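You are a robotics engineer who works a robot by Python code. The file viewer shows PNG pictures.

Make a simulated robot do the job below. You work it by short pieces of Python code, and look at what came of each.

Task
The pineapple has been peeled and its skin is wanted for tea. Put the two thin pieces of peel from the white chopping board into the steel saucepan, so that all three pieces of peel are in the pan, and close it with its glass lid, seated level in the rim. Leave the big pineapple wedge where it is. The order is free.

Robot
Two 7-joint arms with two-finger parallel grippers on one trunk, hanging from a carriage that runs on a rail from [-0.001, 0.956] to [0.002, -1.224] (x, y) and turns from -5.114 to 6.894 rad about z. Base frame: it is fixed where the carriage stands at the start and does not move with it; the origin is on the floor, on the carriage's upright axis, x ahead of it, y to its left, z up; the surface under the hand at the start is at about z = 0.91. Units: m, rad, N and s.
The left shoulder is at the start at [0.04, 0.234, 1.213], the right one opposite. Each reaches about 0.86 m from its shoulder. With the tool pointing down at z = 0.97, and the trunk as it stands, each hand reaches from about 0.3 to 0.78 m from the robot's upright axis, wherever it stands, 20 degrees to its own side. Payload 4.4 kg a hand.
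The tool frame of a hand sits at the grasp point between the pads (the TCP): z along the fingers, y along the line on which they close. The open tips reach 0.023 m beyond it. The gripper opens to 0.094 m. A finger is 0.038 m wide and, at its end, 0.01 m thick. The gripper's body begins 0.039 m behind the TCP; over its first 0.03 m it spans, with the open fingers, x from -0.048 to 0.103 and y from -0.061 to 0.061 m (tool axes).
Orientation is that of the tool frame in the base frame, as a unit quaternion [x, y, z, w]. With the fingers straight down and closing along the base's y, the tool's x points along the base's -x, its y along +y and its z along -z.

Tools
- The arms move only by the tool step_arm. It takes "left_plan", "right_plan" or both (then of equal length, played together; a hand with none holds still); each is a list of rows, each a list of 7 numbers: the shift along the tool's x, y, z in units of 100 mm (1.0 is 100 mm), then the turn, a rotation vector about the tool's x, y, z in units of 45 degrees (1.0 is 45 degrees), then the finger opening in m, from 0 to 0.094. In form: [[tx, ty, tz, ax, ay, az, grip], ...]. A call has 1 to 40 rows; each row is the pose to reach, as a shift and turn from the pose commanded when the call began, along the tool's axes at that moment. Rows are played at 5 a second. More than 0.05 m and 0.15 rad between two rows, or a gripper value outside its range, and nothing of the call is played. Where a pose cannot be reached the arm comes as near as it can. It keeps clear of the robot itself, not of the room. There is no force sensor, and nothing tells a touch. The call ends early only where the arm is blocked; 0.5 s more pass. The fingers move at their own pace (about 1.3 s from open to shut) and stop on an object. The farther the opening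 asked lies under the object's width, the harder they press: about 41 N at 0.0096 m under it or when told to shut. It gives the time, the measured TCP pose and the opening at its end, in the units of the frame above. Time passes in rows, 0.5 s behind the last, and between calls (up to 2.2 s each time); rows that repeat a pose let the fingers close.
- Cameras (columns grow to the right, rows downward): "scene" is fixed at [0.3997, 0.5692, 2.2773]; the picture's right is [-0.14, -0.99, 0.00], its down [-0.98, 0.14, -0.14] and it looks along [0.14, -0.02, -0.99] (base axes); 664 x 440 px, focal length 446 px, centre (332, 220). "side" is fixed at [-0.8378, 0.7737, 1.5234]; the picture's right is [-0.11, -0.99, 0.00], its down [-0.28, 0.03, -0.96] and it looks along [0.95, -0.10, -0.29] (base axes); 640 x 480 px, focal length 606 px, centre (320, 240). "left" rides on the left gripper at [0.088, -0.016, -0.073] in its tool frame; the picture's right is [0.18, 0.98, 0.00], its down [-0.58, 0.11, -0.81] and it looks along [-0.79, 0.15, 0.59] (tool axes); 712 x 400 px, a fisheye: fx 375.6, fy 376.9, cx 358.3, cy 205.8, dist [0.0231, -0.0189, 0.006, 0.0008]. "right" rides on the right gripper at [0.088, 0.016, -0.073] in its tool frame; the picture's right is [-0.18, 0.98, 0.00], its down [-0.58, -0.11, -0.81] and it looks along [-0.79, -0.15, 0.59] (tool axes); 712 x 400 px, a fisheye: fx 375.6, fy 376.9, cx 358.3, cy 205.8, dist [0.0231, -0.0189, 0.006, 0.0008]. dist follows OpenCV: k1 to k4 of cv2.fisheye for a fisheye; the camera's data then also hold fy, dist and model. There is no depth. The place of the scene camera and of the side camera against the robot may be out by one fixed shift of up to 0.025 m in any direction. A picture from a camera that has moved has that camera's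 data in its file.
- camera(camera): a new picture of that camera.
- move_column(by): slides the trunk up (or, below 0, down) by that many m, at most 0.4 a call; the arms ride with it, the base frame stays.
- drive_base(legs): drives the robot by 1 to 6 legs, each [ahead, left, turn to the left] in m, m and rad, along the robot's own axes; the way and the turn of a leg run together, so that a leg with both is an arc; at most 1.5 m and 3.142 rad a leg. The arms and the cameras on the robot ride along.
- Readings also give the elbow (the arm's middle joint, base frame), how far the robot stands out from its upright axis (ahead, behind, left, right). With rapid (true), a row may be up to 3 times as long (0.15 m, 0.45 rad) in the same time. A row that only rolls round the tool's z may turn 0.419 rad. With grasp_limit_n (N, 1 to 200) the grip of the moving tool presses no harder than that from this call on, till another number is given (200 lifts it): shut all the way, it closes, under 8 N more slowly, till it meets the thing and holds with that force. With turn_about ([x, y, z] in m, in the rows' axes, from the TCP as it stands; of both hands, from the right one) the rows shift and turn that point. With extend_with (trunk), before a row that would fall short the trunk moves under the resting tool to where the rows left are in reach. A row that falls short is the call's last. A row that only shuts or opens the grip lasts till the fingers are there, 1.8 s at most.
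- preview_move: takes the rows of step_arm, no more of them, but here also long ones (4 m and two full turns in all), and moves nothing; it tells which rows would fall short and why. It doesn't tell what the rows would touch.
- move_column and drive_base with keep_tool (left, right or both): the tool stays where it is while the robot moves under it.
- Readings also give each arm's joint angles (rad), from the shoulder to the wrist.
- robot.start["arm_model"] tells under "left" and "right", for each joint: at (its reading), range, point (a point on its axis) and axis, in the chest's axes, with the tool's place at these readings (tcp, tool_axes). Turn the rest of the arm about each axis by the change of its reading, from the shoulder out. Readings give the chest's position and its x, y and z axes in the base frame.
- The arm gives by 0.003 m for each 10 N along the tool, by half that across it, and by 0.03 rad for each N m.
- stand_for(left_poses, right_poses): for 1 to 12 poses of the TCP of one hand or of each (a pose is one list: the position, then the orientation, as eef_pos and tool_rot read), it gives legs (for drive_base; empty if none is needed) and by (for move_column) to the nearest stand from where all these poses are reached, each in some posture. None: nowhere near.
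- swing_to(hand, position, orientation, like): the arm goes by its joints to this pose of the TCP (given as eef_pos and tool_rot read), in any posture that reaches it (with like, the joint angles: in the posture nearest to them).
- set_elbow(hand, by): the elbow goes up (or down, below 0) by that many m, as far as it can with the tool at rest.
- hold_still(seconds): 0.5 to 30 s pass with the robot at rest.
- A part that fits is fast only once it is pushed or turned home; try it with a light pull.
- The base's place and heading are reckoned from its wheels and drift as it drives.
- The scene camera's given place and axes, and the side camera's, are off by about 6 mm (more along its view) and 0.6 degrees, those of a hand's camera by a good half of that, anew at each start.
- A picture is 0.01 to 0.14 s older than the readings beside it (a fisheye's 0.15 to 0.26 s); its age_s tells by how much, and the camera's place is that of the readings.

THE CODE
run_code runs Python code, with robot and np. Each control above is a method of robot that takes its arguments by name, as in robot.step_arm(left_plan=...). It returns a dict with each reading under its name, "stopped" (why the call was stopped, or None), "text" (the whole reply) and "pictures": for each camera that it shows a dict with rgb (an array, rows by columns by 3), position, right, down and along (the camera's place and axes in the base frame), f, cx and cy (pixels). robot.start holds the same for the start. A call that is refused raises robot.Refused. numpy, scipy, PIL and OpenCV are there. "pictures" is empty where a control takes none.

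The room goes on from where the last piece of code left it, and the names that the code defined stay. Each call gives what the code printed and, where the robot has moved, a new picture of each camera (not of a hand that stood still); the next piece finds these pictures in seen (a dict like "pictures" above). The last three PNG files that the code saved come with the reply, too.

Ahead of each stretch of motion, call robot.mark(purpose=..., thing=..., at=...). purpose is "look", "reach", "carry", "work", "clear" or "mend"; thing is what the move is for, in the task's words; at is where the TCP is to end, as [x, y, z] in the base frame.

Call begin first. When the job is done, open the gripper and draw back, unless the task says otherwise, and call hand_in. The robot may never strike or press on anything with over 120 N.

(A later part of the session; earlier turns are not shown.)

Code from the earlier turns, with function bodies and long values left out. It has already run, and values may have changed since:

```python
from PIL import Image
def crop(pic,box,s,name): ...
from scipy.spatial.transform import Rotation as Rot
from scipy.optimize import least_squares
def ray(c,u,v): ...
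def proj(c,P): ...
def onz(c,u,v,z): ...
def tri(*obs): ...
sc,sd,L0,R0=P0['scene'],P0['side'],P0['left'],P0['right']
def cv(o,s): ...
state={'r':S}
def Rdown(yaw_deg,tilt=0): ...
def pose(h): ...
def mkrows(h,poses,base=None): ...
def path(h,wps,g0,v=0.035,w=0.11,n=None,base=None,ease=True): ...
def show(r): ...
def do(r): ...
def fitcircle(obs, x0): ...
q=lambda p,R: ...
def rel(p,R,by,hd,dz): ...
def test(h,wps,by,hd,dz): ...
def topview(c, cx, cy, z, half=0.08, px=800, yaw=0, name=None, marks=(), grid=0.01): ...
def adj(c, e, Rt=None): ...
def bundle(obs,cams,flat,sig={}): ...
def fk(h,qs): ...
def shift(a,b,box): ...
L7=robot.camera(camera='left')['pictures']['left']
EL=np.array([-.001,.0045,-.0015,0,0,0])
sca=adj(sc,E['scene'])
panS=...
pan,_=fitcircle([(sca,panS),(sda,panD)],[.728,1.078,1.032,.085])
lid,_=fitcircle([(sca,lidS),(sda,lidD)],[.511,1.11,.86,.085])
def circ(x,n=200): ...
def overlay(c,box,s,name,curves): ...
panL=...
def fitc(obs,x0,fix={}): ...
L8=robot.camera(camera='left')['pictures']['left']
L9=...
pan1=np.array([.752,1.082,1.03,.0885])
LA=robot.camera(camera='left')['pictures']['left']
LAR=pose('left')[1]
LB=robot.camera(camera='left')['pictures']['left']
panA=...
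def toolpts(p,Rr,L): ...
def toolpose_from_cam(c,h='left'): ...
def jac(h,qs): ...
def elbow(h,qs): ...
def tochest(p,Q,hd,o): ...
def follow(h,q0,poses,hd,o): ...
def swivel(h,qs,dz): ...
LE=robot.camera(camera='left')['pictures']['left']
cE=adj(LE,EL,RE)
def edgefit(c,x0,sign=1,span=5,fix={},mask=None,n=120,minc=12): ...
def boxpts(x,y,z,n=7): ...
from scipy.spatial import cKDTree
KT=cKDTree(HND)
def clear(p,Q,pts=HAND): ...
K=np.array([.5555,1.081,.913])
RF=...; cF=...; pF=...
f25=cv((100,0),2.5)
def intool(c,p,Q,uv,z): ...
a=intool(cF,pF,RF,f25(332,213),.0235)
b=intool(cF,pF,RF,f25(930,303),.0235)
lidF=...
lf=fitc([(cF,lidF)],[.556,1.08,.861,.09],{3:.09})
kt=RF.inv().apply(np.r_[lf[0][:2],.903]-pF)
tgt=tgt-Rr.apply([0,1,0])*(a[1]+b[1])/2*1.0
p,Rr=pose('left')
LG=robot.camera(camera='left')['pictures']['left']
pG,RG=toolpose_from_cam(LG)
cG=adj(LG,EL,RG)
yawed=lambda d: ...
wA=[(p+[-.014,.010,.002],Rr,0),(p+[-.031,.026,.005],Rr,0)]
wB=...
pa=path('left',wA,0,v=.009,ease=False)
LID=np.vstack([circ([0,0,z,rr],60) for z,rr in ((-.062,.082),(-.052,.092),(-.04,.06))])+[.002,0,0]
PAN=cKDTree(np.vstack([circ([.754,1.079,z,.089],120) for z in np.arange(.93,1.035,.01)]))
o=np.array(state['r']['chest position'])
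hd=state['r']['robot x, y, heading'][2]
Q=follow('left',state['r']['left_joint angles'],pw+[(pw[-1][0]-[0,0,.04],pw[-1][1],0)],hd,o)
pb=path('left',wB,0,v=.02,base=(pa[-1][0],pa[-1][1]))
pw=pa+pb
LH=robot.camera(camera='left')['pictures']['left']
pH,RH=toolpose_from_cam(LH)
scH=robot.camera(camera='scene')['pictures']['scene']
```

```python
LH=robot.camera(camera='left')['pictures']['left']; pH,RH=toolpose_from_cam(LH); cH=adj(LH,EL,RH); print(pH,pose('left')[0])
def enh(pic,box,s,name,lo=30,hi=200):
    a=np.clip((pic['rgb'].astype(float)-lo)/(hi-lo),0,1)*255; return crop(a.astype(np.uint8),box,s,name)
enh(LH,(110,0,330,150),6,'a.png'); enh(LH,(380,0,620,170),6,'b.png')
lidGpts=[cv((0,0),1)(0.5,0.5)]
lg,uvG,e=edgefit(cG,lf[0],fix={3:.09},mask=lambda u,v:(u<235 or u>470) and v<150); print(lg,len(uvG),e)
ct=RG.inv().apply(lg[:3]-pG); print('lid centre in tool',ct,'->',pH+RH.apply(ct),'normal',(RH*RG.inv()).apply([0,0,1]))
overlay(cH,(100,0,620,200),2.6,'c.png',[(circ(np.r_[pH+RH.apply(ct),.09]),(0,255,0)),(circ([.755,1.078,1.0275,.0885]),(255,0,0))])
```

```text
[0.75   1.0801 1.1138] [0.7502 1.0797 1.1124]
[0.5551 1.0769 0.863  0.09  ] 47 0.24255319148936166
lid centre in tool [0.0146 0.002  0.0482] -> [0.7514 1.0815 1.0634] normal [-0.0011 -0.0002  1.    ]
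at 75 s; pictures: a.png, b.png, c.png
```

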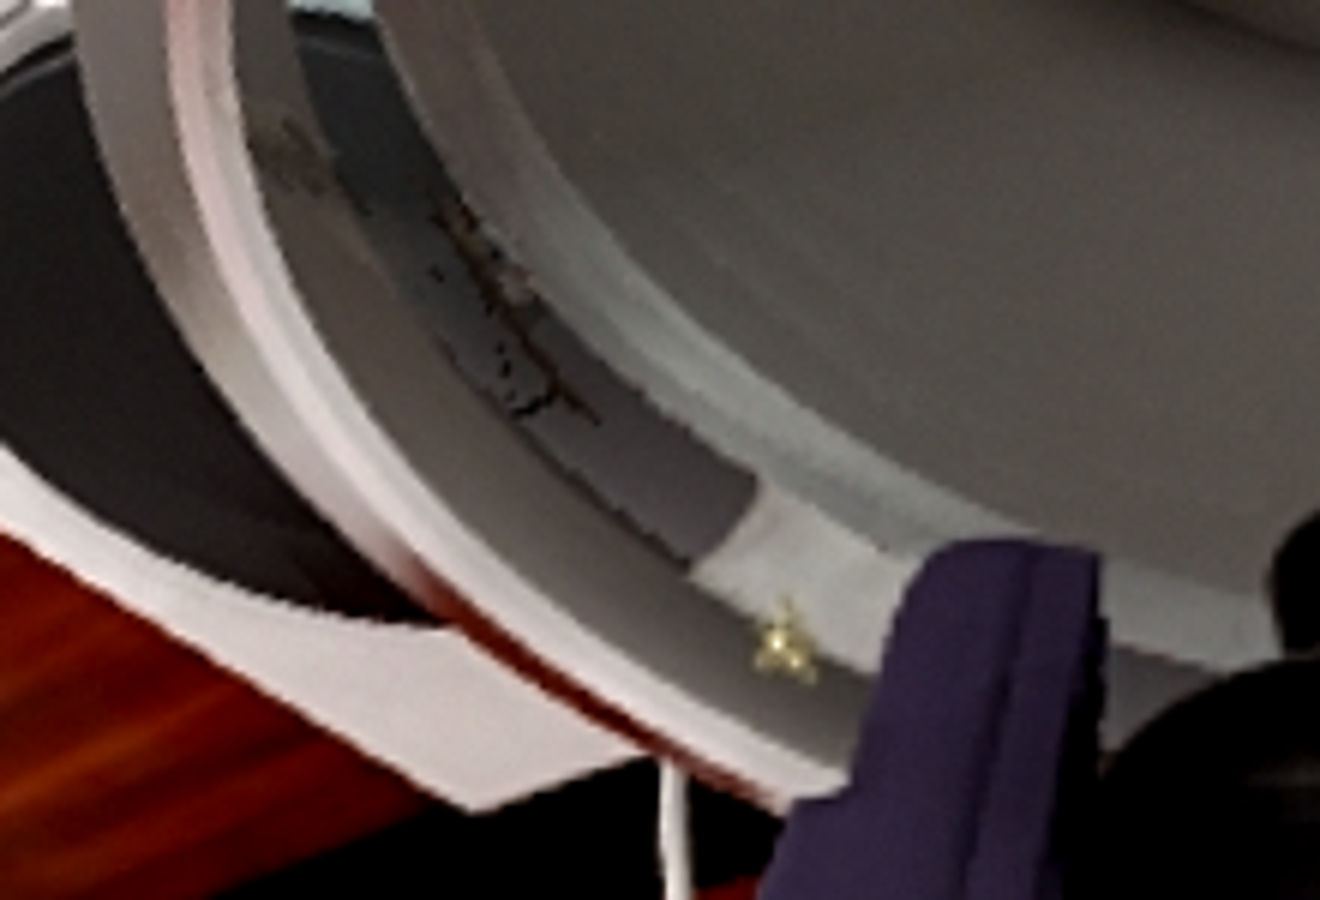

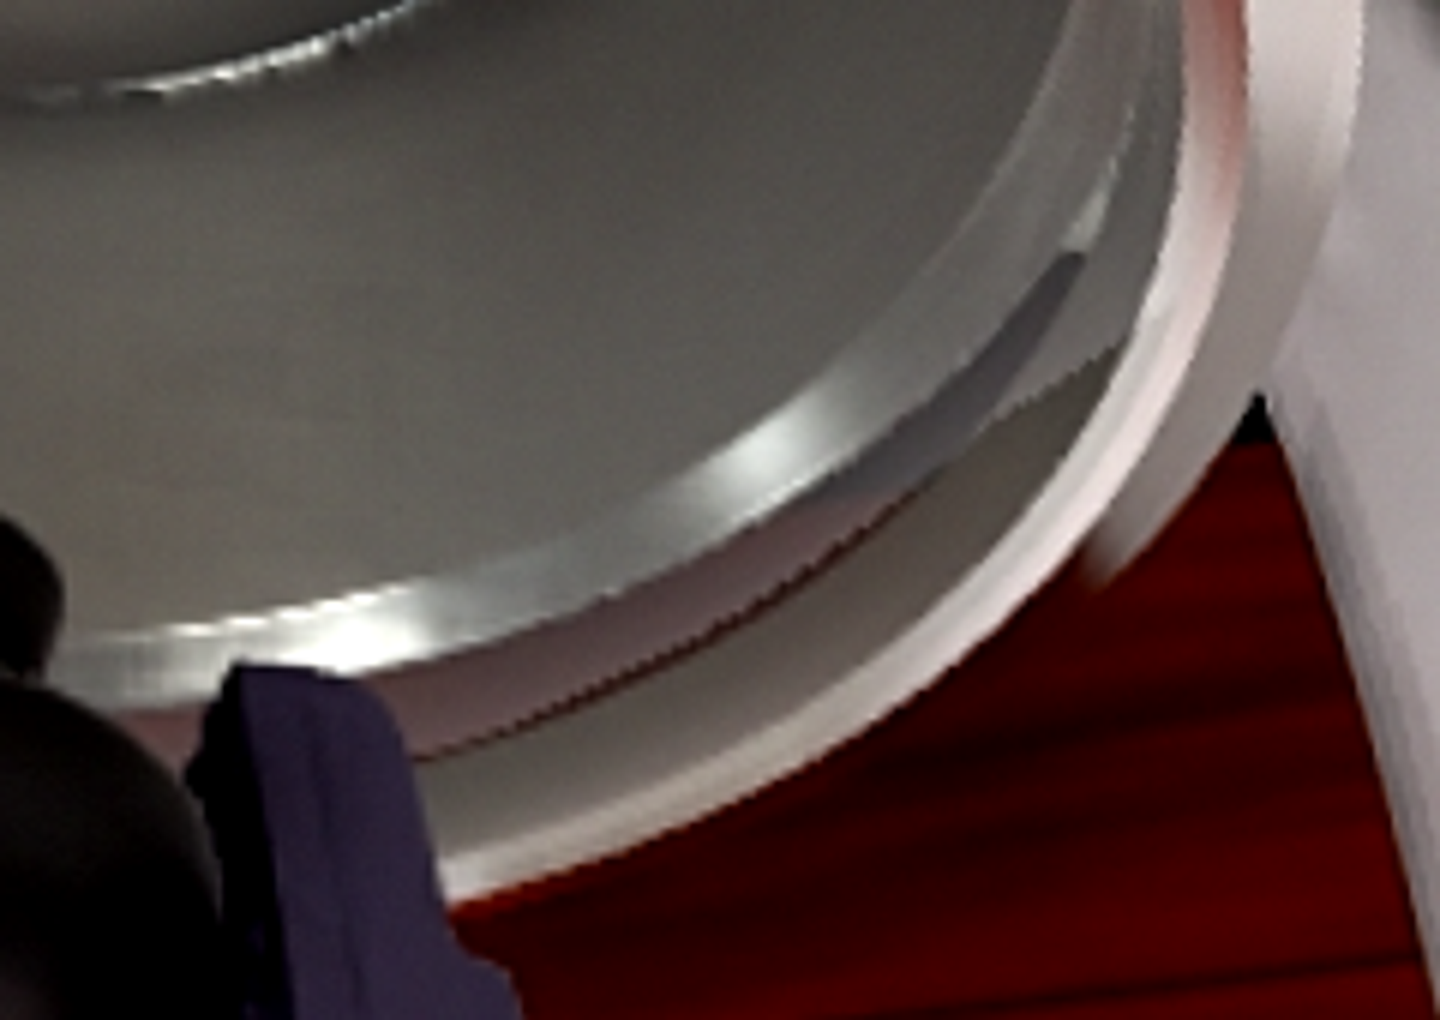

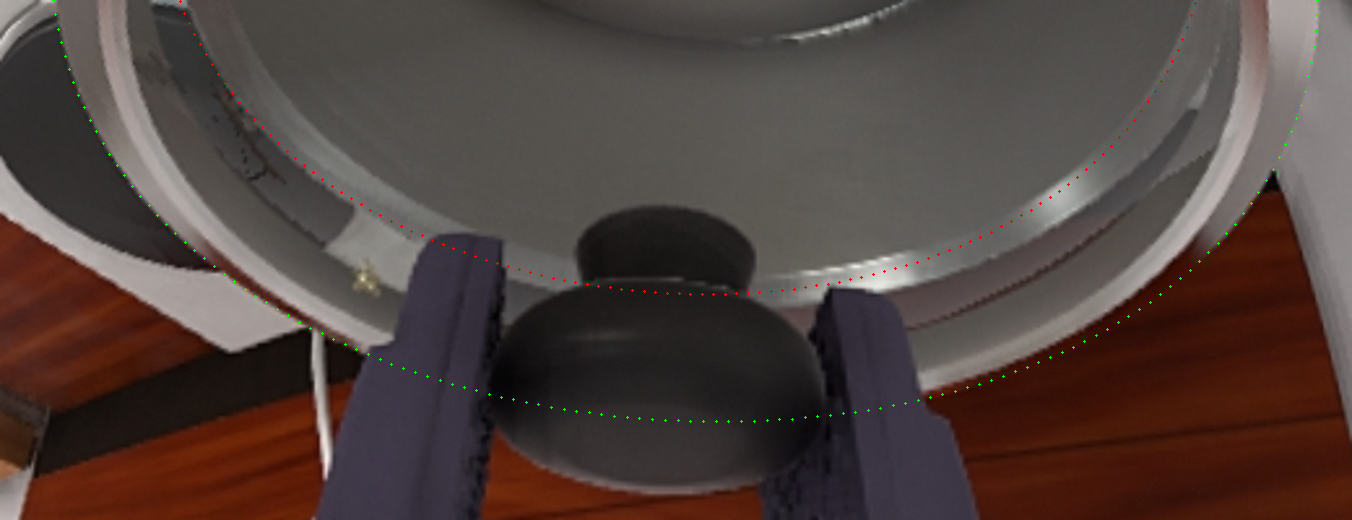

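```python
fa=cv((110,0),6); fb=cv((380,0),6)
panH=[fa(*p) for p in [(372,10),(410,120),(470,215),(540,300),(640,395),(760,478),(880,548),(1200,668)]]+[fb(*p) for p in [(130,712),(420,668),(600,600),(800,495),(960,370),(1060,250),(1120,150),(1150,40)]]
for rad in (.085,.0865,.088): print('pan now',fitc([(cH,panH)],[.755,1.08,1.03,.088],{3:rad}))
cams3=[]
for Lx in (L7,L8,L9):
    px,Rx=toolpose_from_cam(Lx); cams3.append(adj(Lx,EL,Rx))
pan8=[(25,40),(12,75),(9,110),(14,160),(30,205),(60,250),(100,283),(568,309),(620,276),(660,235),(688,180),(699,120),(695,75),(680,35)]
x8,uv8,e=edgefit(cams3[1],fitc([(cams3[1],pan8)],pan1,{3:.087})[0],span=3,fix={3:.087},mask=lambda u,v:(u<115 or u>570) and v<310); print(x8,len(uv8),e)
pan9=[cv((200,0),3)(*p) for p in [(215,390),(280,337),(370,293),(470,272),(560,268),(660,286),(740,326),(200,600),(270,668),(380,712),(500,726),(600,719),(655,708)]]
print('multi',fitc([(cams3[0],panL),(cams3[1],uv8),(cams3[2],pan9)],pan1))
# lid radius from views before and after the turn (same lid place)
xe,uvE,e=edgefit(cE,[.556,1.08,.861,.09],fix={3:.09},mask=lambda u,v:(u<175 or u>240) and not(430<u<500 and v>115)); print('E',xe,e)
xf,uvF,e=edgefit(cF,lf[0],fix={3:.09},mask=lambda u,v:(u<195 or 240<u<278 or u>402) and not(455<u<500)); print('F',xf,e)
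print('lid multi',fitc([(cE,uvE),(cF,uvF),(cG,uvG)],xe)[0])
print('lid scene/side radius ratio',lid[3],pan[3])
fs8=cv((80,140),8)
lidSH=[fs8(*p) for p in [(325,205),(380,172),(450,163),(530,178),(600,222),(660,295),(692,380),(690,460),(650,545),(590,610),(500,655),(420,667),(330,652),(250,605),(200,540)]]
scH=robot.camera(camera='scene')['pictures']['scene']
for dz in (.03,.034,.038): print('scene: lid',fitc([(sca,lidSH)],[.74,1.09,1.06,.09],{2:pan[2]+dz})[0],'pan',fitc([(sca,panS)],pan,{2:pan[2]})[0])
overlay(cams3[1],(0,0,712,400),1.8,'a.png',[(circ(x8),(0,255,0))])
```

```text
pan now (array([0.752 , 1.0842, 1.0377, 0.085 ]), array([-0.7,  0.7,  0.4,  0.2,  0.1, -0.6, -0.4,  0.2, -0. ,  0.6, -0.6,
       -0.5,  0.3,  0.5,  0.9, -1. ]))
pan now (array([0.7537, 1.0834, 1.0355, 0.0865]), array([-0.7,  0.7,  0.4,  0.2,  0.1, -0.6, -0.4,  0.2, -0. ,  0.6, -0.6,
       -0.5,  0.3,  0.5,  0.9, -1. ]))
pan now (array([0.7554, 1.0825, 1.0334, 0.088 ]), array([-0.7,  0.7,  0.4,  0.2,  0.1, -0.6, -0.4,  0.2, -0. ,  0.6, -0.6,
       -0.5,  0.3,  0.5,  0.9, -1. ]))
[0.7539 1.0834 1.0268 0.087 ] 47 0.3829787234042555
multi (array([0.7577, 1.0817, 1.0246, 0.0913]), array([-1.6, -1.4, -1.6, -1.2, -1.1, -0.8, -1.3, -1.3,  0.3,  0.8,  0. ,
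       -0.5, -0. ,  0.6,  1. ,  0.2,  0.7,  0.5, -0. ,  0.2,  0.7,  1. ,
        0.5, -0. ,  0.7,  0.7,  0.7,  0.7,  1.2,  1.2, -0.6, -0.6, -0.4,
       -0.4, -0.7, -0.8,  0.2, -0.1, -0.4, -0.9,  0.4, -1. ,  0. ,  0.1,
        0.4, -0.1, -0.1, -0.3,  0.2, -0. , -0.3, -0. ,  0.2, -0.5,  1. ,
        0.2, -0. ,  0.2, -0. ,  0.2,  0.2,  0.2,  1.4,  1.3,  2.5,  2.8,
        4. ,  4.1,  2.3, -1.5, -1.1, -2. , -2.4, -1.8, -0.8]))
E [0.5563 1.0797 0.8608 0.09  ] 0.2838709677419355
F [0.5556 1.0767 0.8631 0.09  ] 0.29000000000000004
lid multi [0.5511 1.0814 0.8676 0.0861]
lid scene/side radius ratio 0.09243940245941958 0.08872340672874335
scene: lid [0.7385 1.0868 1.0563 0.0894] pan [0.7435 1.0892 1.0263 0.0883]
scene: lid [0.7374 1.0851 1.0603 0.0891] pan [0.7435 1.0892 1.0263 0.0883]
scene: lid [0.7364 1.0835 1.0643 0.0889] pan [0.7435 1.0892 1.0263 0.0883]
at 75 s; pictures: a.png
```

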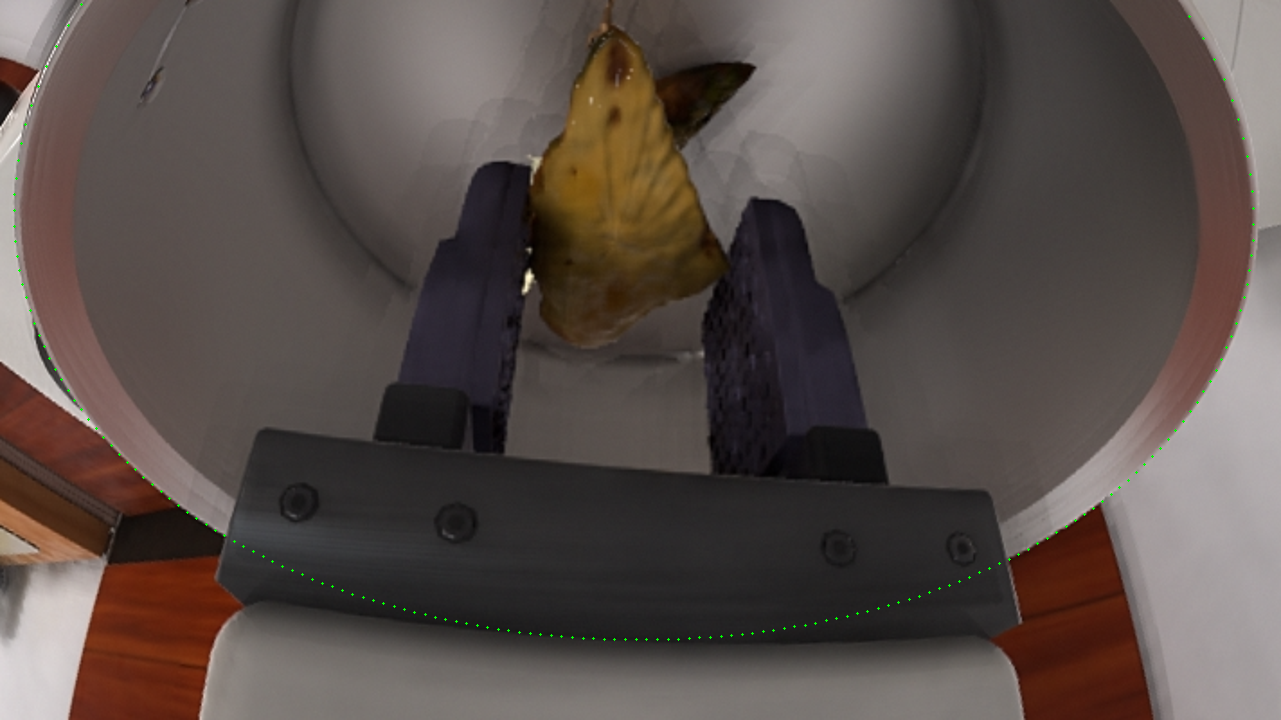

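```python
p,Rr=pose('left'); d=np.array([.005,.0015,-.018])
pw=[(p+d*np.array([a,a,b]),Rr,0) for a,b in((.45,.25),(.85,.6),(1,.88),(1,1))]
r=do(robot.step_arm(left_plan=mkrows('left',pw)))
LI=robot.camera(camera='left')['pictures']['left']; pI,RI=toolpose_from_cam(LI); cI=adj(LI,EL,RI); print(pI, pI+RI.apply(ct))
enh(LI,(110,0,330,150),6,'a.png'); enh(LI,(380,0,620,170),6,'b.png')
scI=robot.camera(camera='scene')['pictures']['scene']; crop(scI,(80,140,200,260),8,'c.png')
```

```text
{'stopped': None, 'clock': 76.4, 'left_eef_pos': [0.7541, 1.0814, 1.0955], 'left_tool_rot': [0.307, 0.94, -0.046, 0.14], 'left_width': 0.0401, 'left_joint angles': [-0.976, 2.403, 0.565, 1.326, 2.166, -0.88, 0.016], 'left_elbow': [0.453, 1.2751, 1.3568], 'right_eef_pos': [0.4612, 0.5694, 1.1511], 'right_tool_rot': [0.252, 0.968, 0.001, -0.001], 'right_width': 0.0928, 'right_joint angles': [1.653, 0.585, -1.431, 1.534, -1.504, 1.756, -2.075], 'right_elbow': [0.1731, 0.4264, 1.2502], "left joints allow a turn about the tool's z of": [3.142, -3.142], 'trunk travel left (down, up)': [-0.353, 0.417], 'robot x, y, heading': [-0.0026, 0.954, -0.409], 'stands out': [0.68, 0.094, 0.554, 0.49], 'chest position': [-0.0023, 0.9539, 1.2172]}
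[0.7548 1.081  1.0944] [0.756  1.0825 1.0441]
at 76 s; pictures: scene, left, side, a.png, b.png, c.png
```

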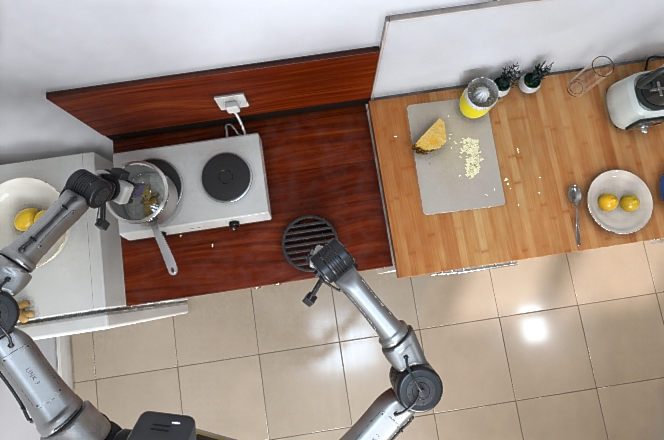

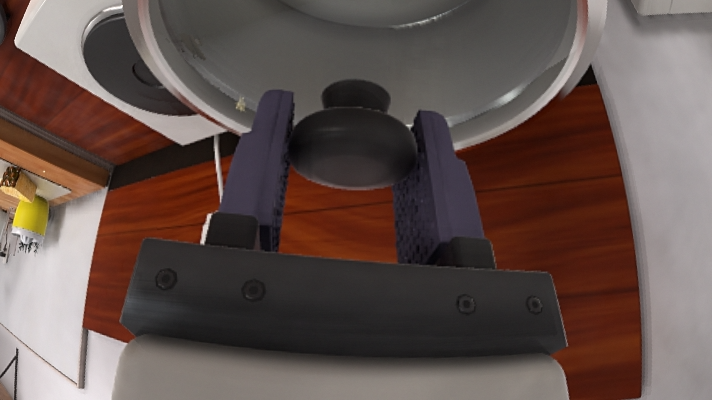

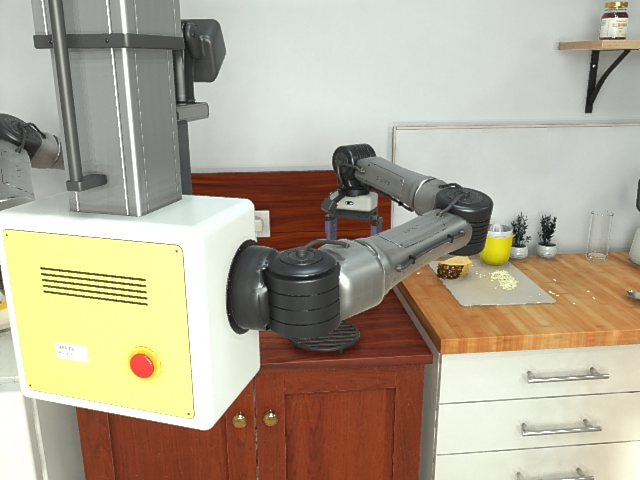

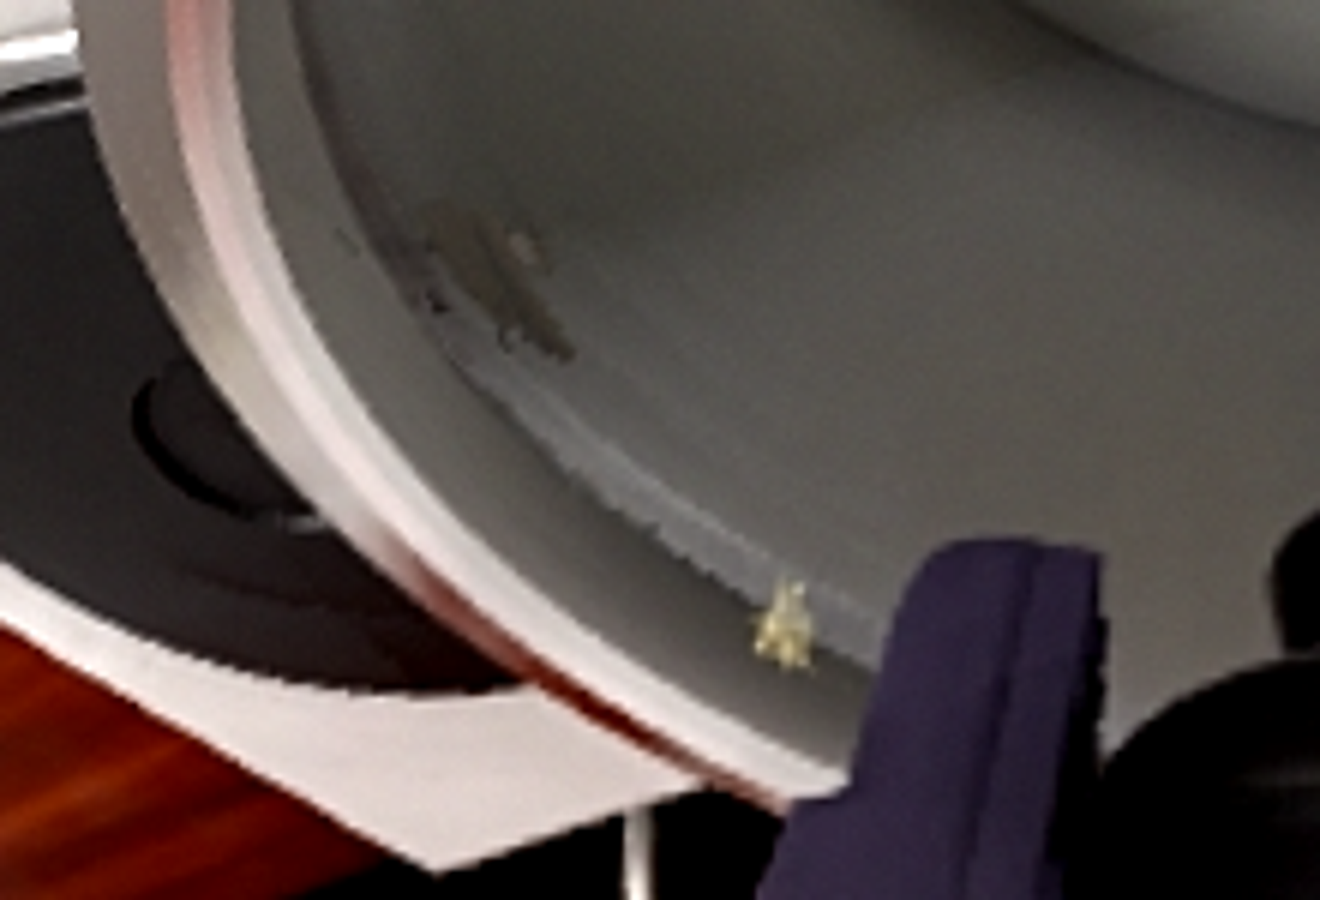

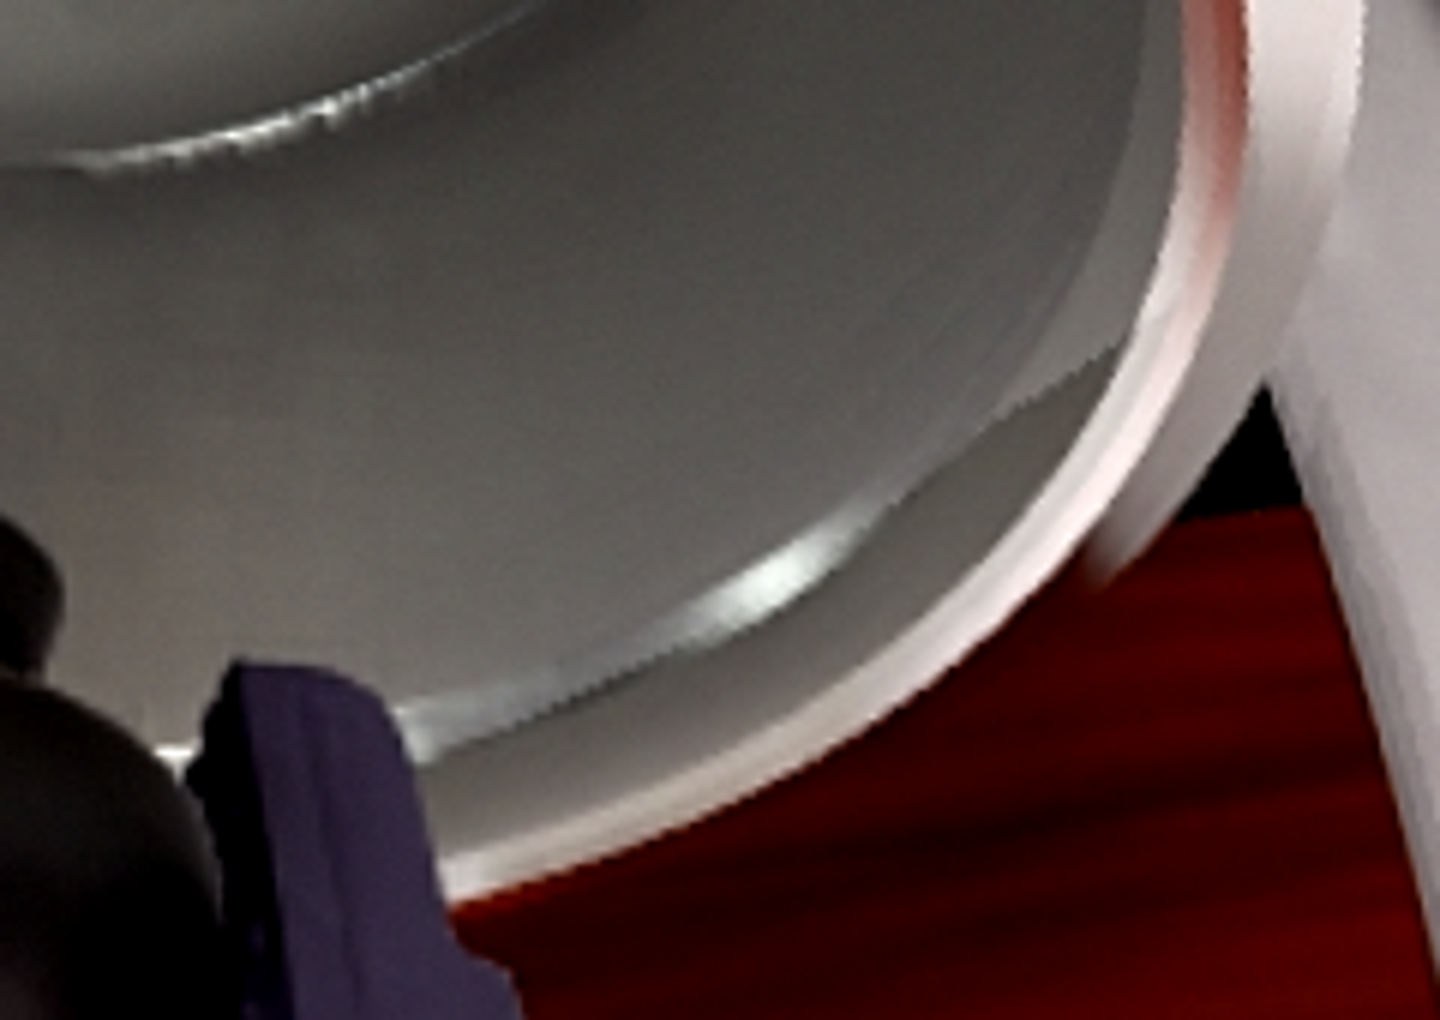

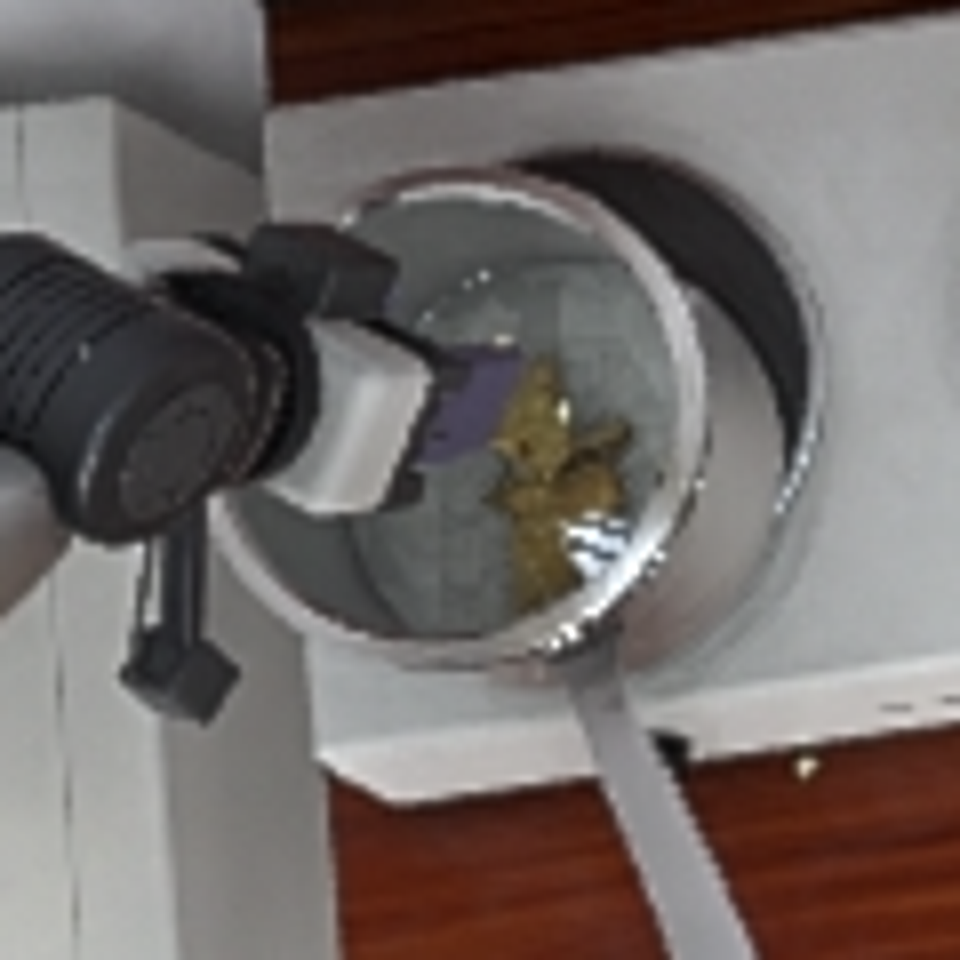

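```python
p,Rr=pose('left'); d=np.array([0,0,-.0125])
pw=[(p+d*t,Rr,0) for t in(.35,.65,.87,1)]
r=do(robot.step_arm(left_plan=mkrows('left',pw)))
LJ=robot.camera(camera='left')['pictures']['left']; pJ,RJ=toolpose_from_cam(LJ); print(pJ,pJ+RJ.apply(ct),'lid shift in picture',shift(LI,LJ,(290,70,420,190)),shift(LI,LJ,(560,0,600,70)))
Image.fromarray(LJ['rgb']).resize((1424,800),Image.BICUBIC).save('a.png')
scJ=robot.camera(camera='scene')['pictures']['scene']
overlay(sca|{'rgb':scJ['rgb']},(80,140,200,260),8,'c.png',[(circ(pan,100),(255,0,0))])
```

```text
{'stopped': None, 'clock': 77.4, 'left_eef_pos': [0.7536, 1.081, 1.0854], 'left_tool_rot': [0.308, 0.939, -0.048, 0.143], 'left_width': 0.0401, 'left_joint angles': [-0.99, 2.4, 0.567, 1.33, 2.162, -0.862, 0.017], 'left_elbow': [0.4551, 1.2734, 1.3518], 'right_eef_pos': [0.4616, 0.57, 1.151], 'right_tool_rot': [0.252, 0.968, 0.001, -0.001], 'right_width': 0.0928, 'right_joint angles': [1.653, 0.585, -1.431, 1.534, -1.504, 1.756, -2.075], 'right_elbow': [0.1731, 0.4264, 1.2502], "left joints allow a turn about the tool's z of": [3.142, -3.142], 'trunk travel left (down, up)': [-0.353, 0.417], 'robot x, y, heading': [-0.0026, 0.9541, -0.409], 'stands out': [0.68, 0.094, 0.556, 0.49], 'chest position': [-0.002, 0.9544, 1.2174]}
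[0.7536 1.0814 1.0862] [0.7549 1.0827 1.0358] lid shift in picture [-0.0847 -0.0339] [-0.9555 -0.3993]
at 77 s; pictures: scene, left, side, a.png, c.png
```

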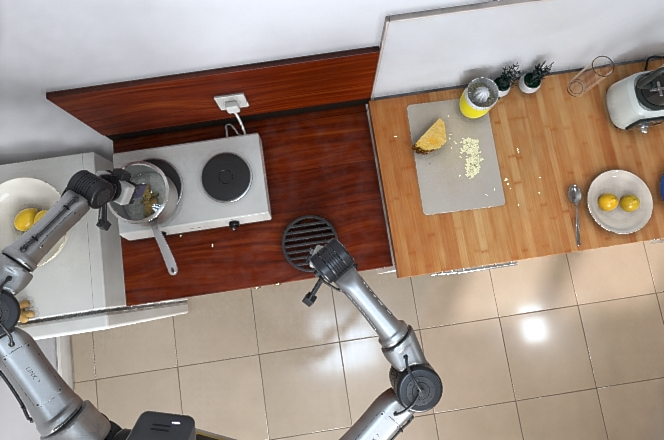

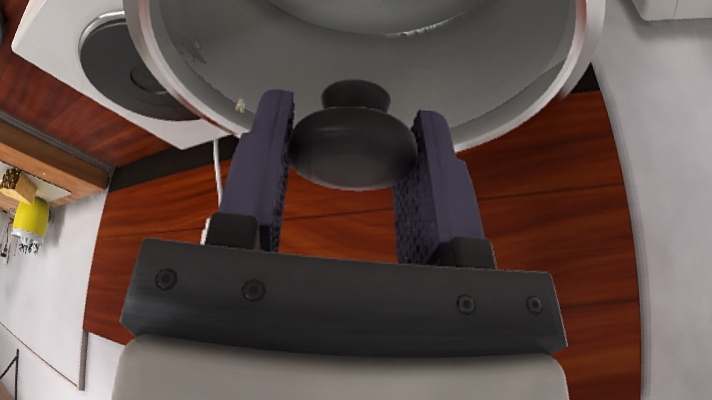

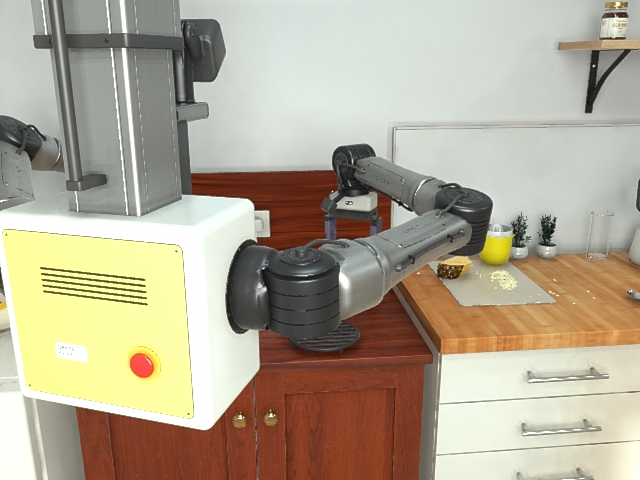

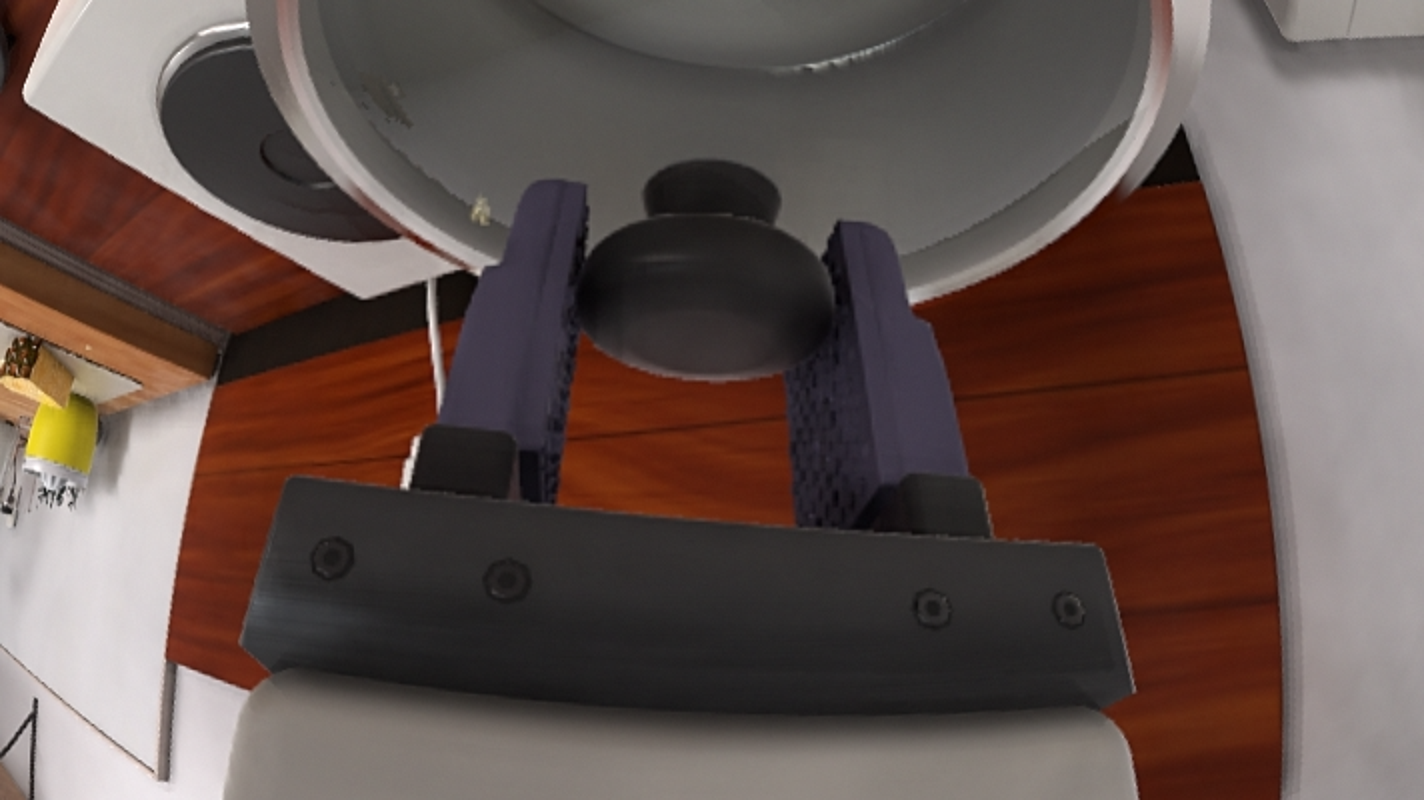

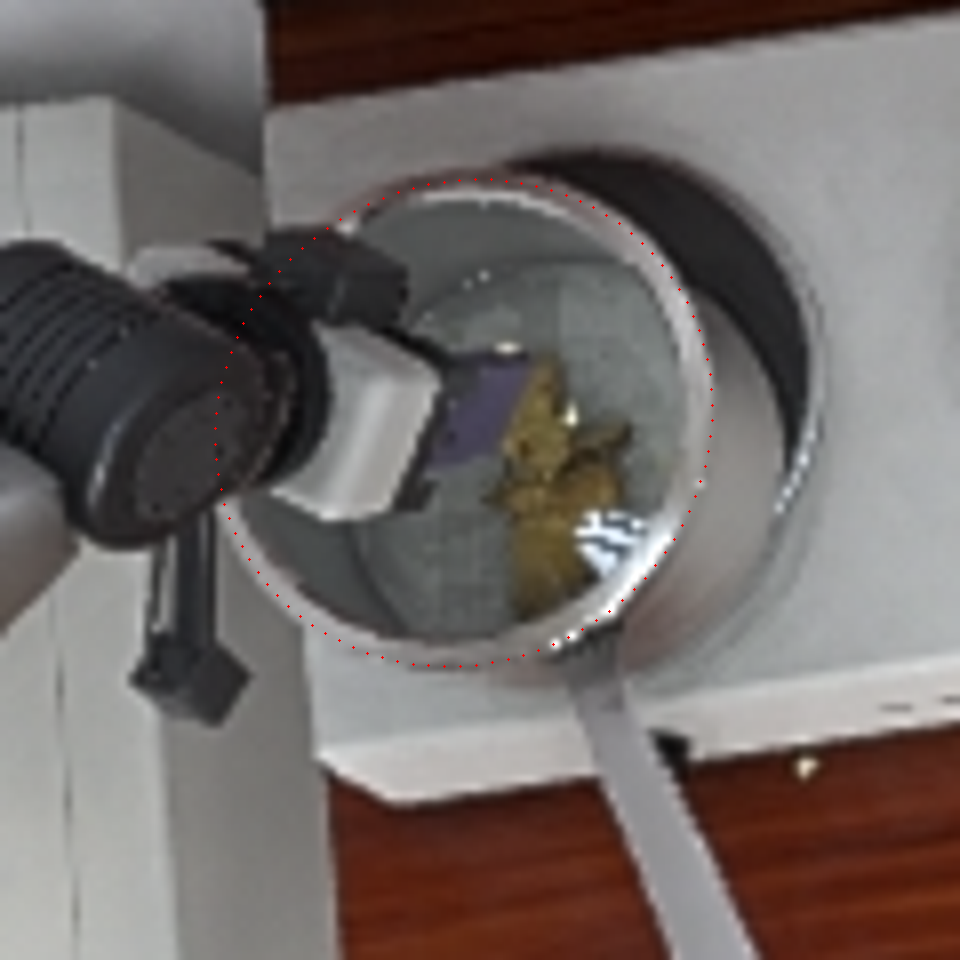

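```python
robot.mark(purpose='clear',thing='glass lid',at=[.59,1.16,1.18])
p,Rr=pose('left'); g=.075
pw=[(p,Rr,g)]+path('left',[(p+[-.012,.008,.05],Rr,g),((.68,1.12,1.17),Rdown(-33,12),.088),((.59,1.16,1.18),Rdown(-30,5),.094)],g,v=.026)
rows=mkrows('left',pw); pv=robot.preview_move(left_plan=rows); print(pv['text'])
if 'every row' in pv['text']:
    r=do(robot.step_arm(left_plan=rows))
    LK=robot.camera(camera='left')['pictures']['left']; pK,RK=toolpose_from_cam(LK); cK=adj(LK,EL,RK)
    crop(LK,(220,0,500,240),4.5,'a.png')
    scK=robot.camera(camera='scene')['pictures']['scene']; crop(scK,(80,140,200,260),8,'b.png')
```

```text
every row is in reach
{'stopped': None, 'clock': 81.0, 'left_eef_pos': [0.5883, 1.1601, 1.1762], 'left_tool_rot': [0.256, 0.966, -0.011, 0.04], 'left_width': 0.094, 'left_joint angles': [-0.361, 2.213, 0.272, 1.873, 2.087, -1.187, 0.319], 'left_elbow': [0.3438, 1.38, 1.4181], 'right_eef_pos': [0.4609, 0.5693, 1.1503], 'right_tool_rot': [0.252, 0.968, 0.001, -0.001], 'right_width': 0.0928, 'right_joint angles': [1.658, 0.583, -1.429, 1.532, -1.501, 1.761, -2.075], 'right_elbow': [0.1747, 0.4279, 1.2481], "left joints allow a turn about the tool's z of": [3.316, -2.967], 'trunk travel left (down, up)': [-0.353, 0.417], 'robot x, y, heading': [-0.0026, 0.954, -0.409], 'stands out': [0.631, 0.094, 0.612, 0.49], 'chest position': [-0.001, 0.9529, 1.2152]}
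at 81 s; pictures: scene, left, side, a.png, b.png
```

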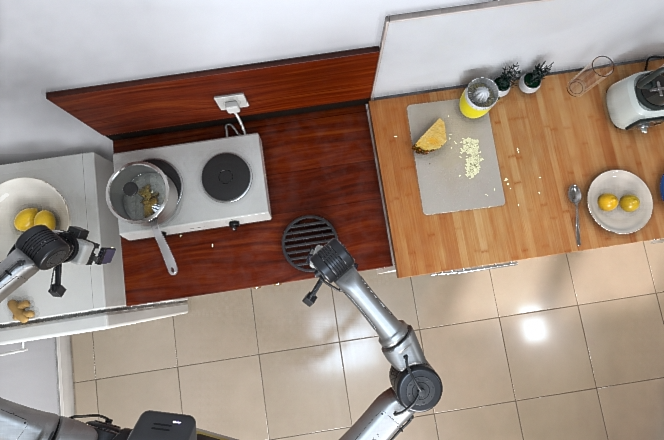

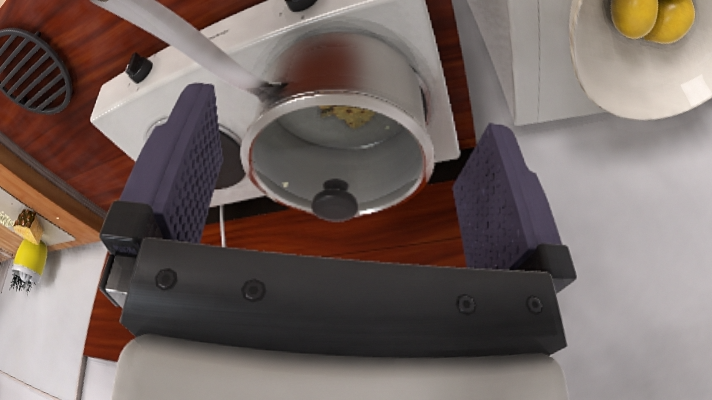

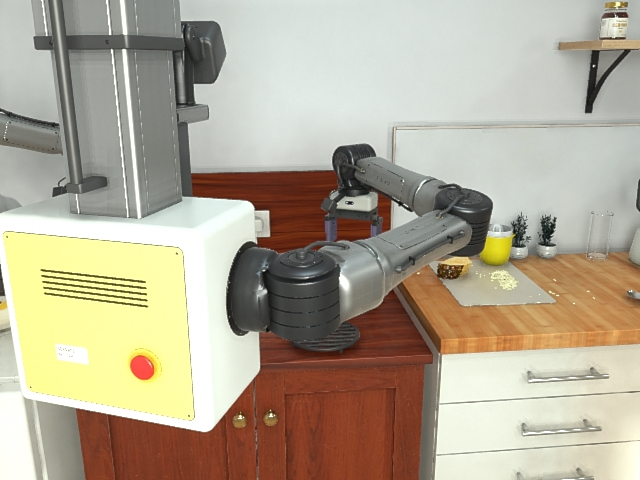

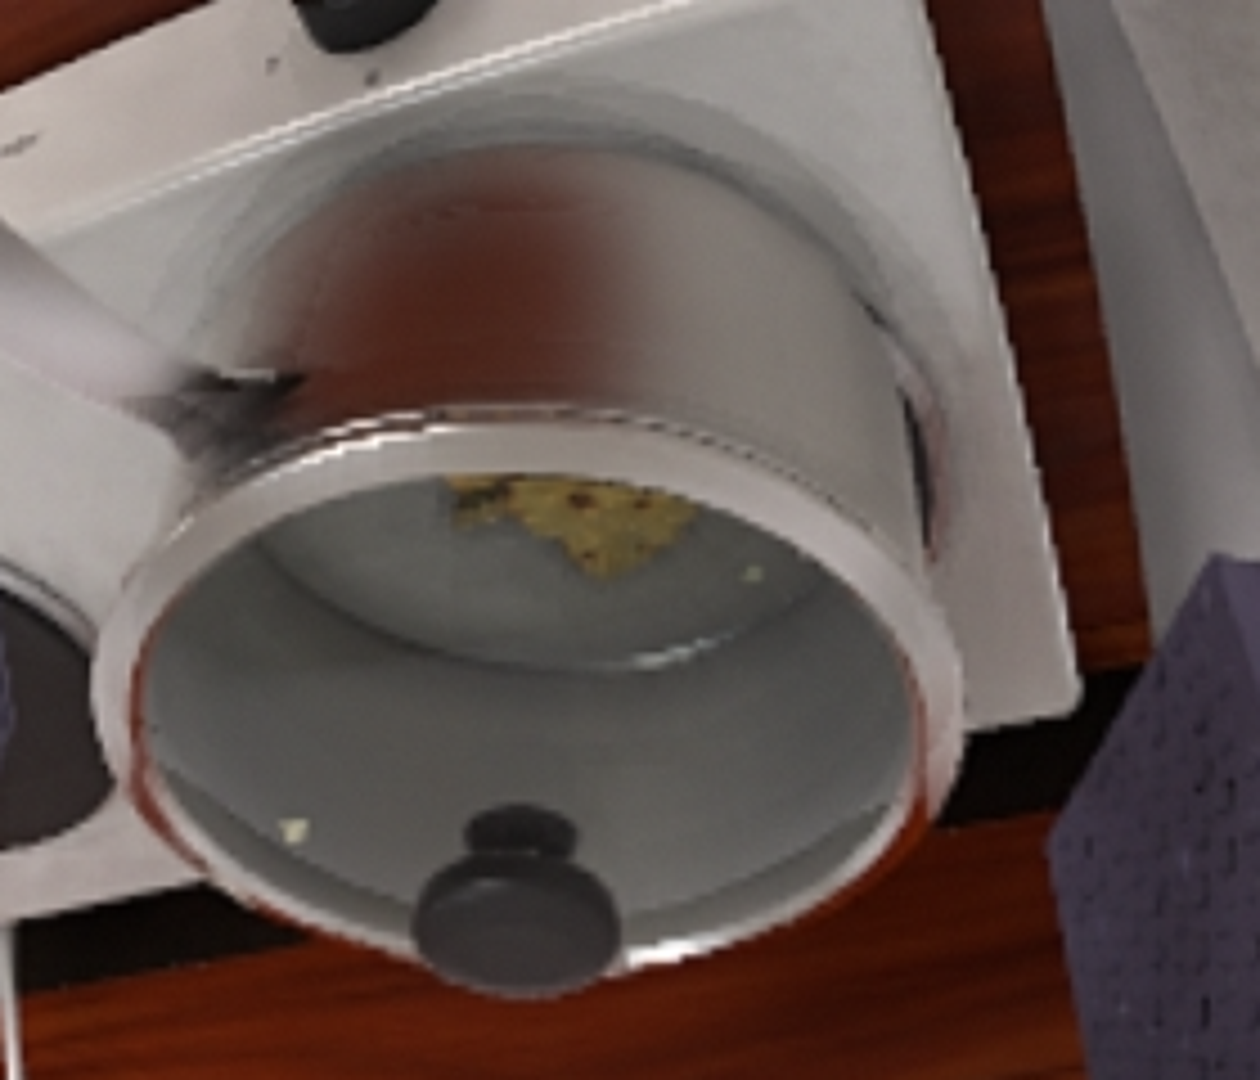

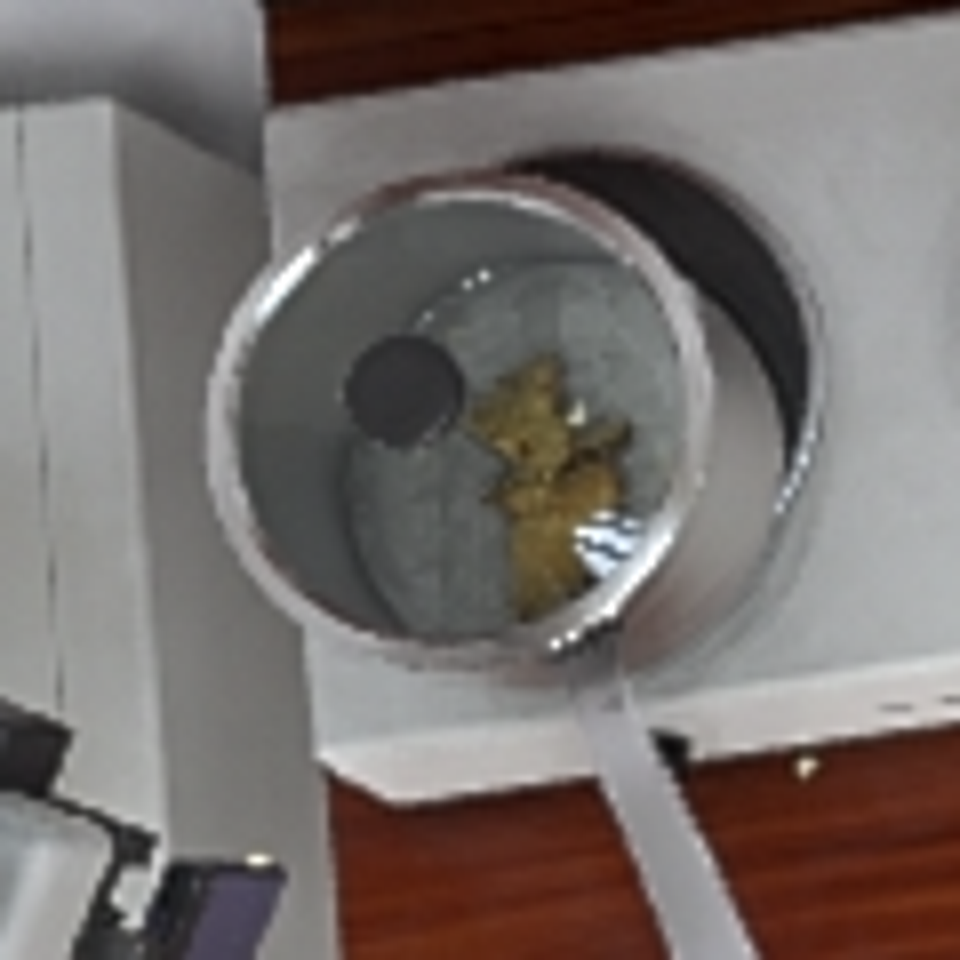

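```python
LK=robot.camera(camera='left')['pictures']['left']; pK,RK=toolpose_from_cam(LK); cK=adj(LK,EL,RK)
f45=cv((220,0),4.5)
lidK=[f45(*p) for p in [(91,690),(110,615),(170,540),(260,474),(380,432),(500,421),(620,428),(740,462),(850,528),(925,600),(958,680),(960,750),(925,830),(860,895),(770,945),(660,972),(400,962),(300,932),(200,878),(125,795)]]
panK=[f45(*p) for p in [(220,483),(300,440),(400,412),(500,403),(600,406),(700,426),(790,465),(860,513)]]
xl,res=fitc([(cK,lidK)],[.756,1.082,1.035,.09],{3:.09}); print('lid',xl,res)
xp,res=fitc([(cK,panK)],[.756,1.082,1.03,.089],{3:.089,2:xl[2]-.004}); print('pan edge',xp,res)
def tiltfit(c,uv,x0,rad):
    def res(x):
        Pp=Rot.from_rotvec([x[3],x[4],0]).apply(circ([0,0,0,rad],2881))+x[:3]; qq=proj(c,Pp); out=[]
        for p_ in uv:
            i=np.argmin(np.linalg.norm(qq-p_,axis=1)); t=qq[(i+1)%2880]-qq[(i-1)%2880]; t/=np.linalg.norm(t); out.append(t[0]*(p_[1]-qq[i,1])-t[1]*(p_[0]-qq[i,0]))
        return np.array(out)
    s=least_squares(res,np.r_[x0[:3],.001,.001],x_scale=.01); return s.x[:3],np.degrees(s.x[3:]),np.abs(s.fun).max()
print('lid tilt',tiltfit(cK,lidK,xl,.09),'bare rim earlier',tiltfit(adj(LA,EL,LAR),panA,pan1,.089))
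lidSK=[fs8(*p) for p in [(207,430),(225,335),(290,250),(380,188),(470,170),(560,183),(640,230),(700,310),(716,400),(700,500),(640,592),(470,665),(380,655),(290,610),(230,530)]]
print('scene lid',fitc([(sca,lidSK)],pan,{2:pan[2]+.005})[0],'pan',fitc([(sca,panS)],pan,{2:pan[2]})[0],'knob',onz(sca,*fs8(405,390),pan[2]+.005+.041))
scK=robot.camera(camera='scene')['pictures']['scene']
a=crop(sc,(90,60,580,310),2.6,'a.png'); b=crop(scK,(90,60,580,310),2.6,'a.png'); Image.fromarray(np.vstack([np.array(a),np.array(b)])).save('a.png')
Image.fromarray(np.hstack([np.array(crop(x,(300,140,440,280),5,'b.png')) for x in (LB,LE)])).save('b.png')
```

```text
lid [0.7546 1.0837 1.033  0.09  ] [-0.1 -0.9 -1.7 -0.2  0.8  0.7  1.4  1.2 -0.2  0.  -0.9 -0.9 -0.7  0.
  0.9  0.7  0.5  0.7  1.  -0.1]
pan edge [0.753 1.086 1.029 0.089] [-0.4 -0.   0.  -0.2  0.4  0.7  0.  -0.8]
lid tilt (array([0.7568, 1.0828, 1.0313]), array([-0.842 , -0.9141]), np.float64(1.0464107169490928)) bare rim earlier (array([0.757 , 1.0775, 1.0255]), array([ 0.4185, -0.7068]), np.float64(1.2437126051323246))
scene lid [0.744  1.0873 1.0313 0.0905] pan [0.7435 1.0892 1.0263 0.0883] knob [0.7447 1.0897 1.0723]
at 81 s; pictures: a.png, b.png
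```

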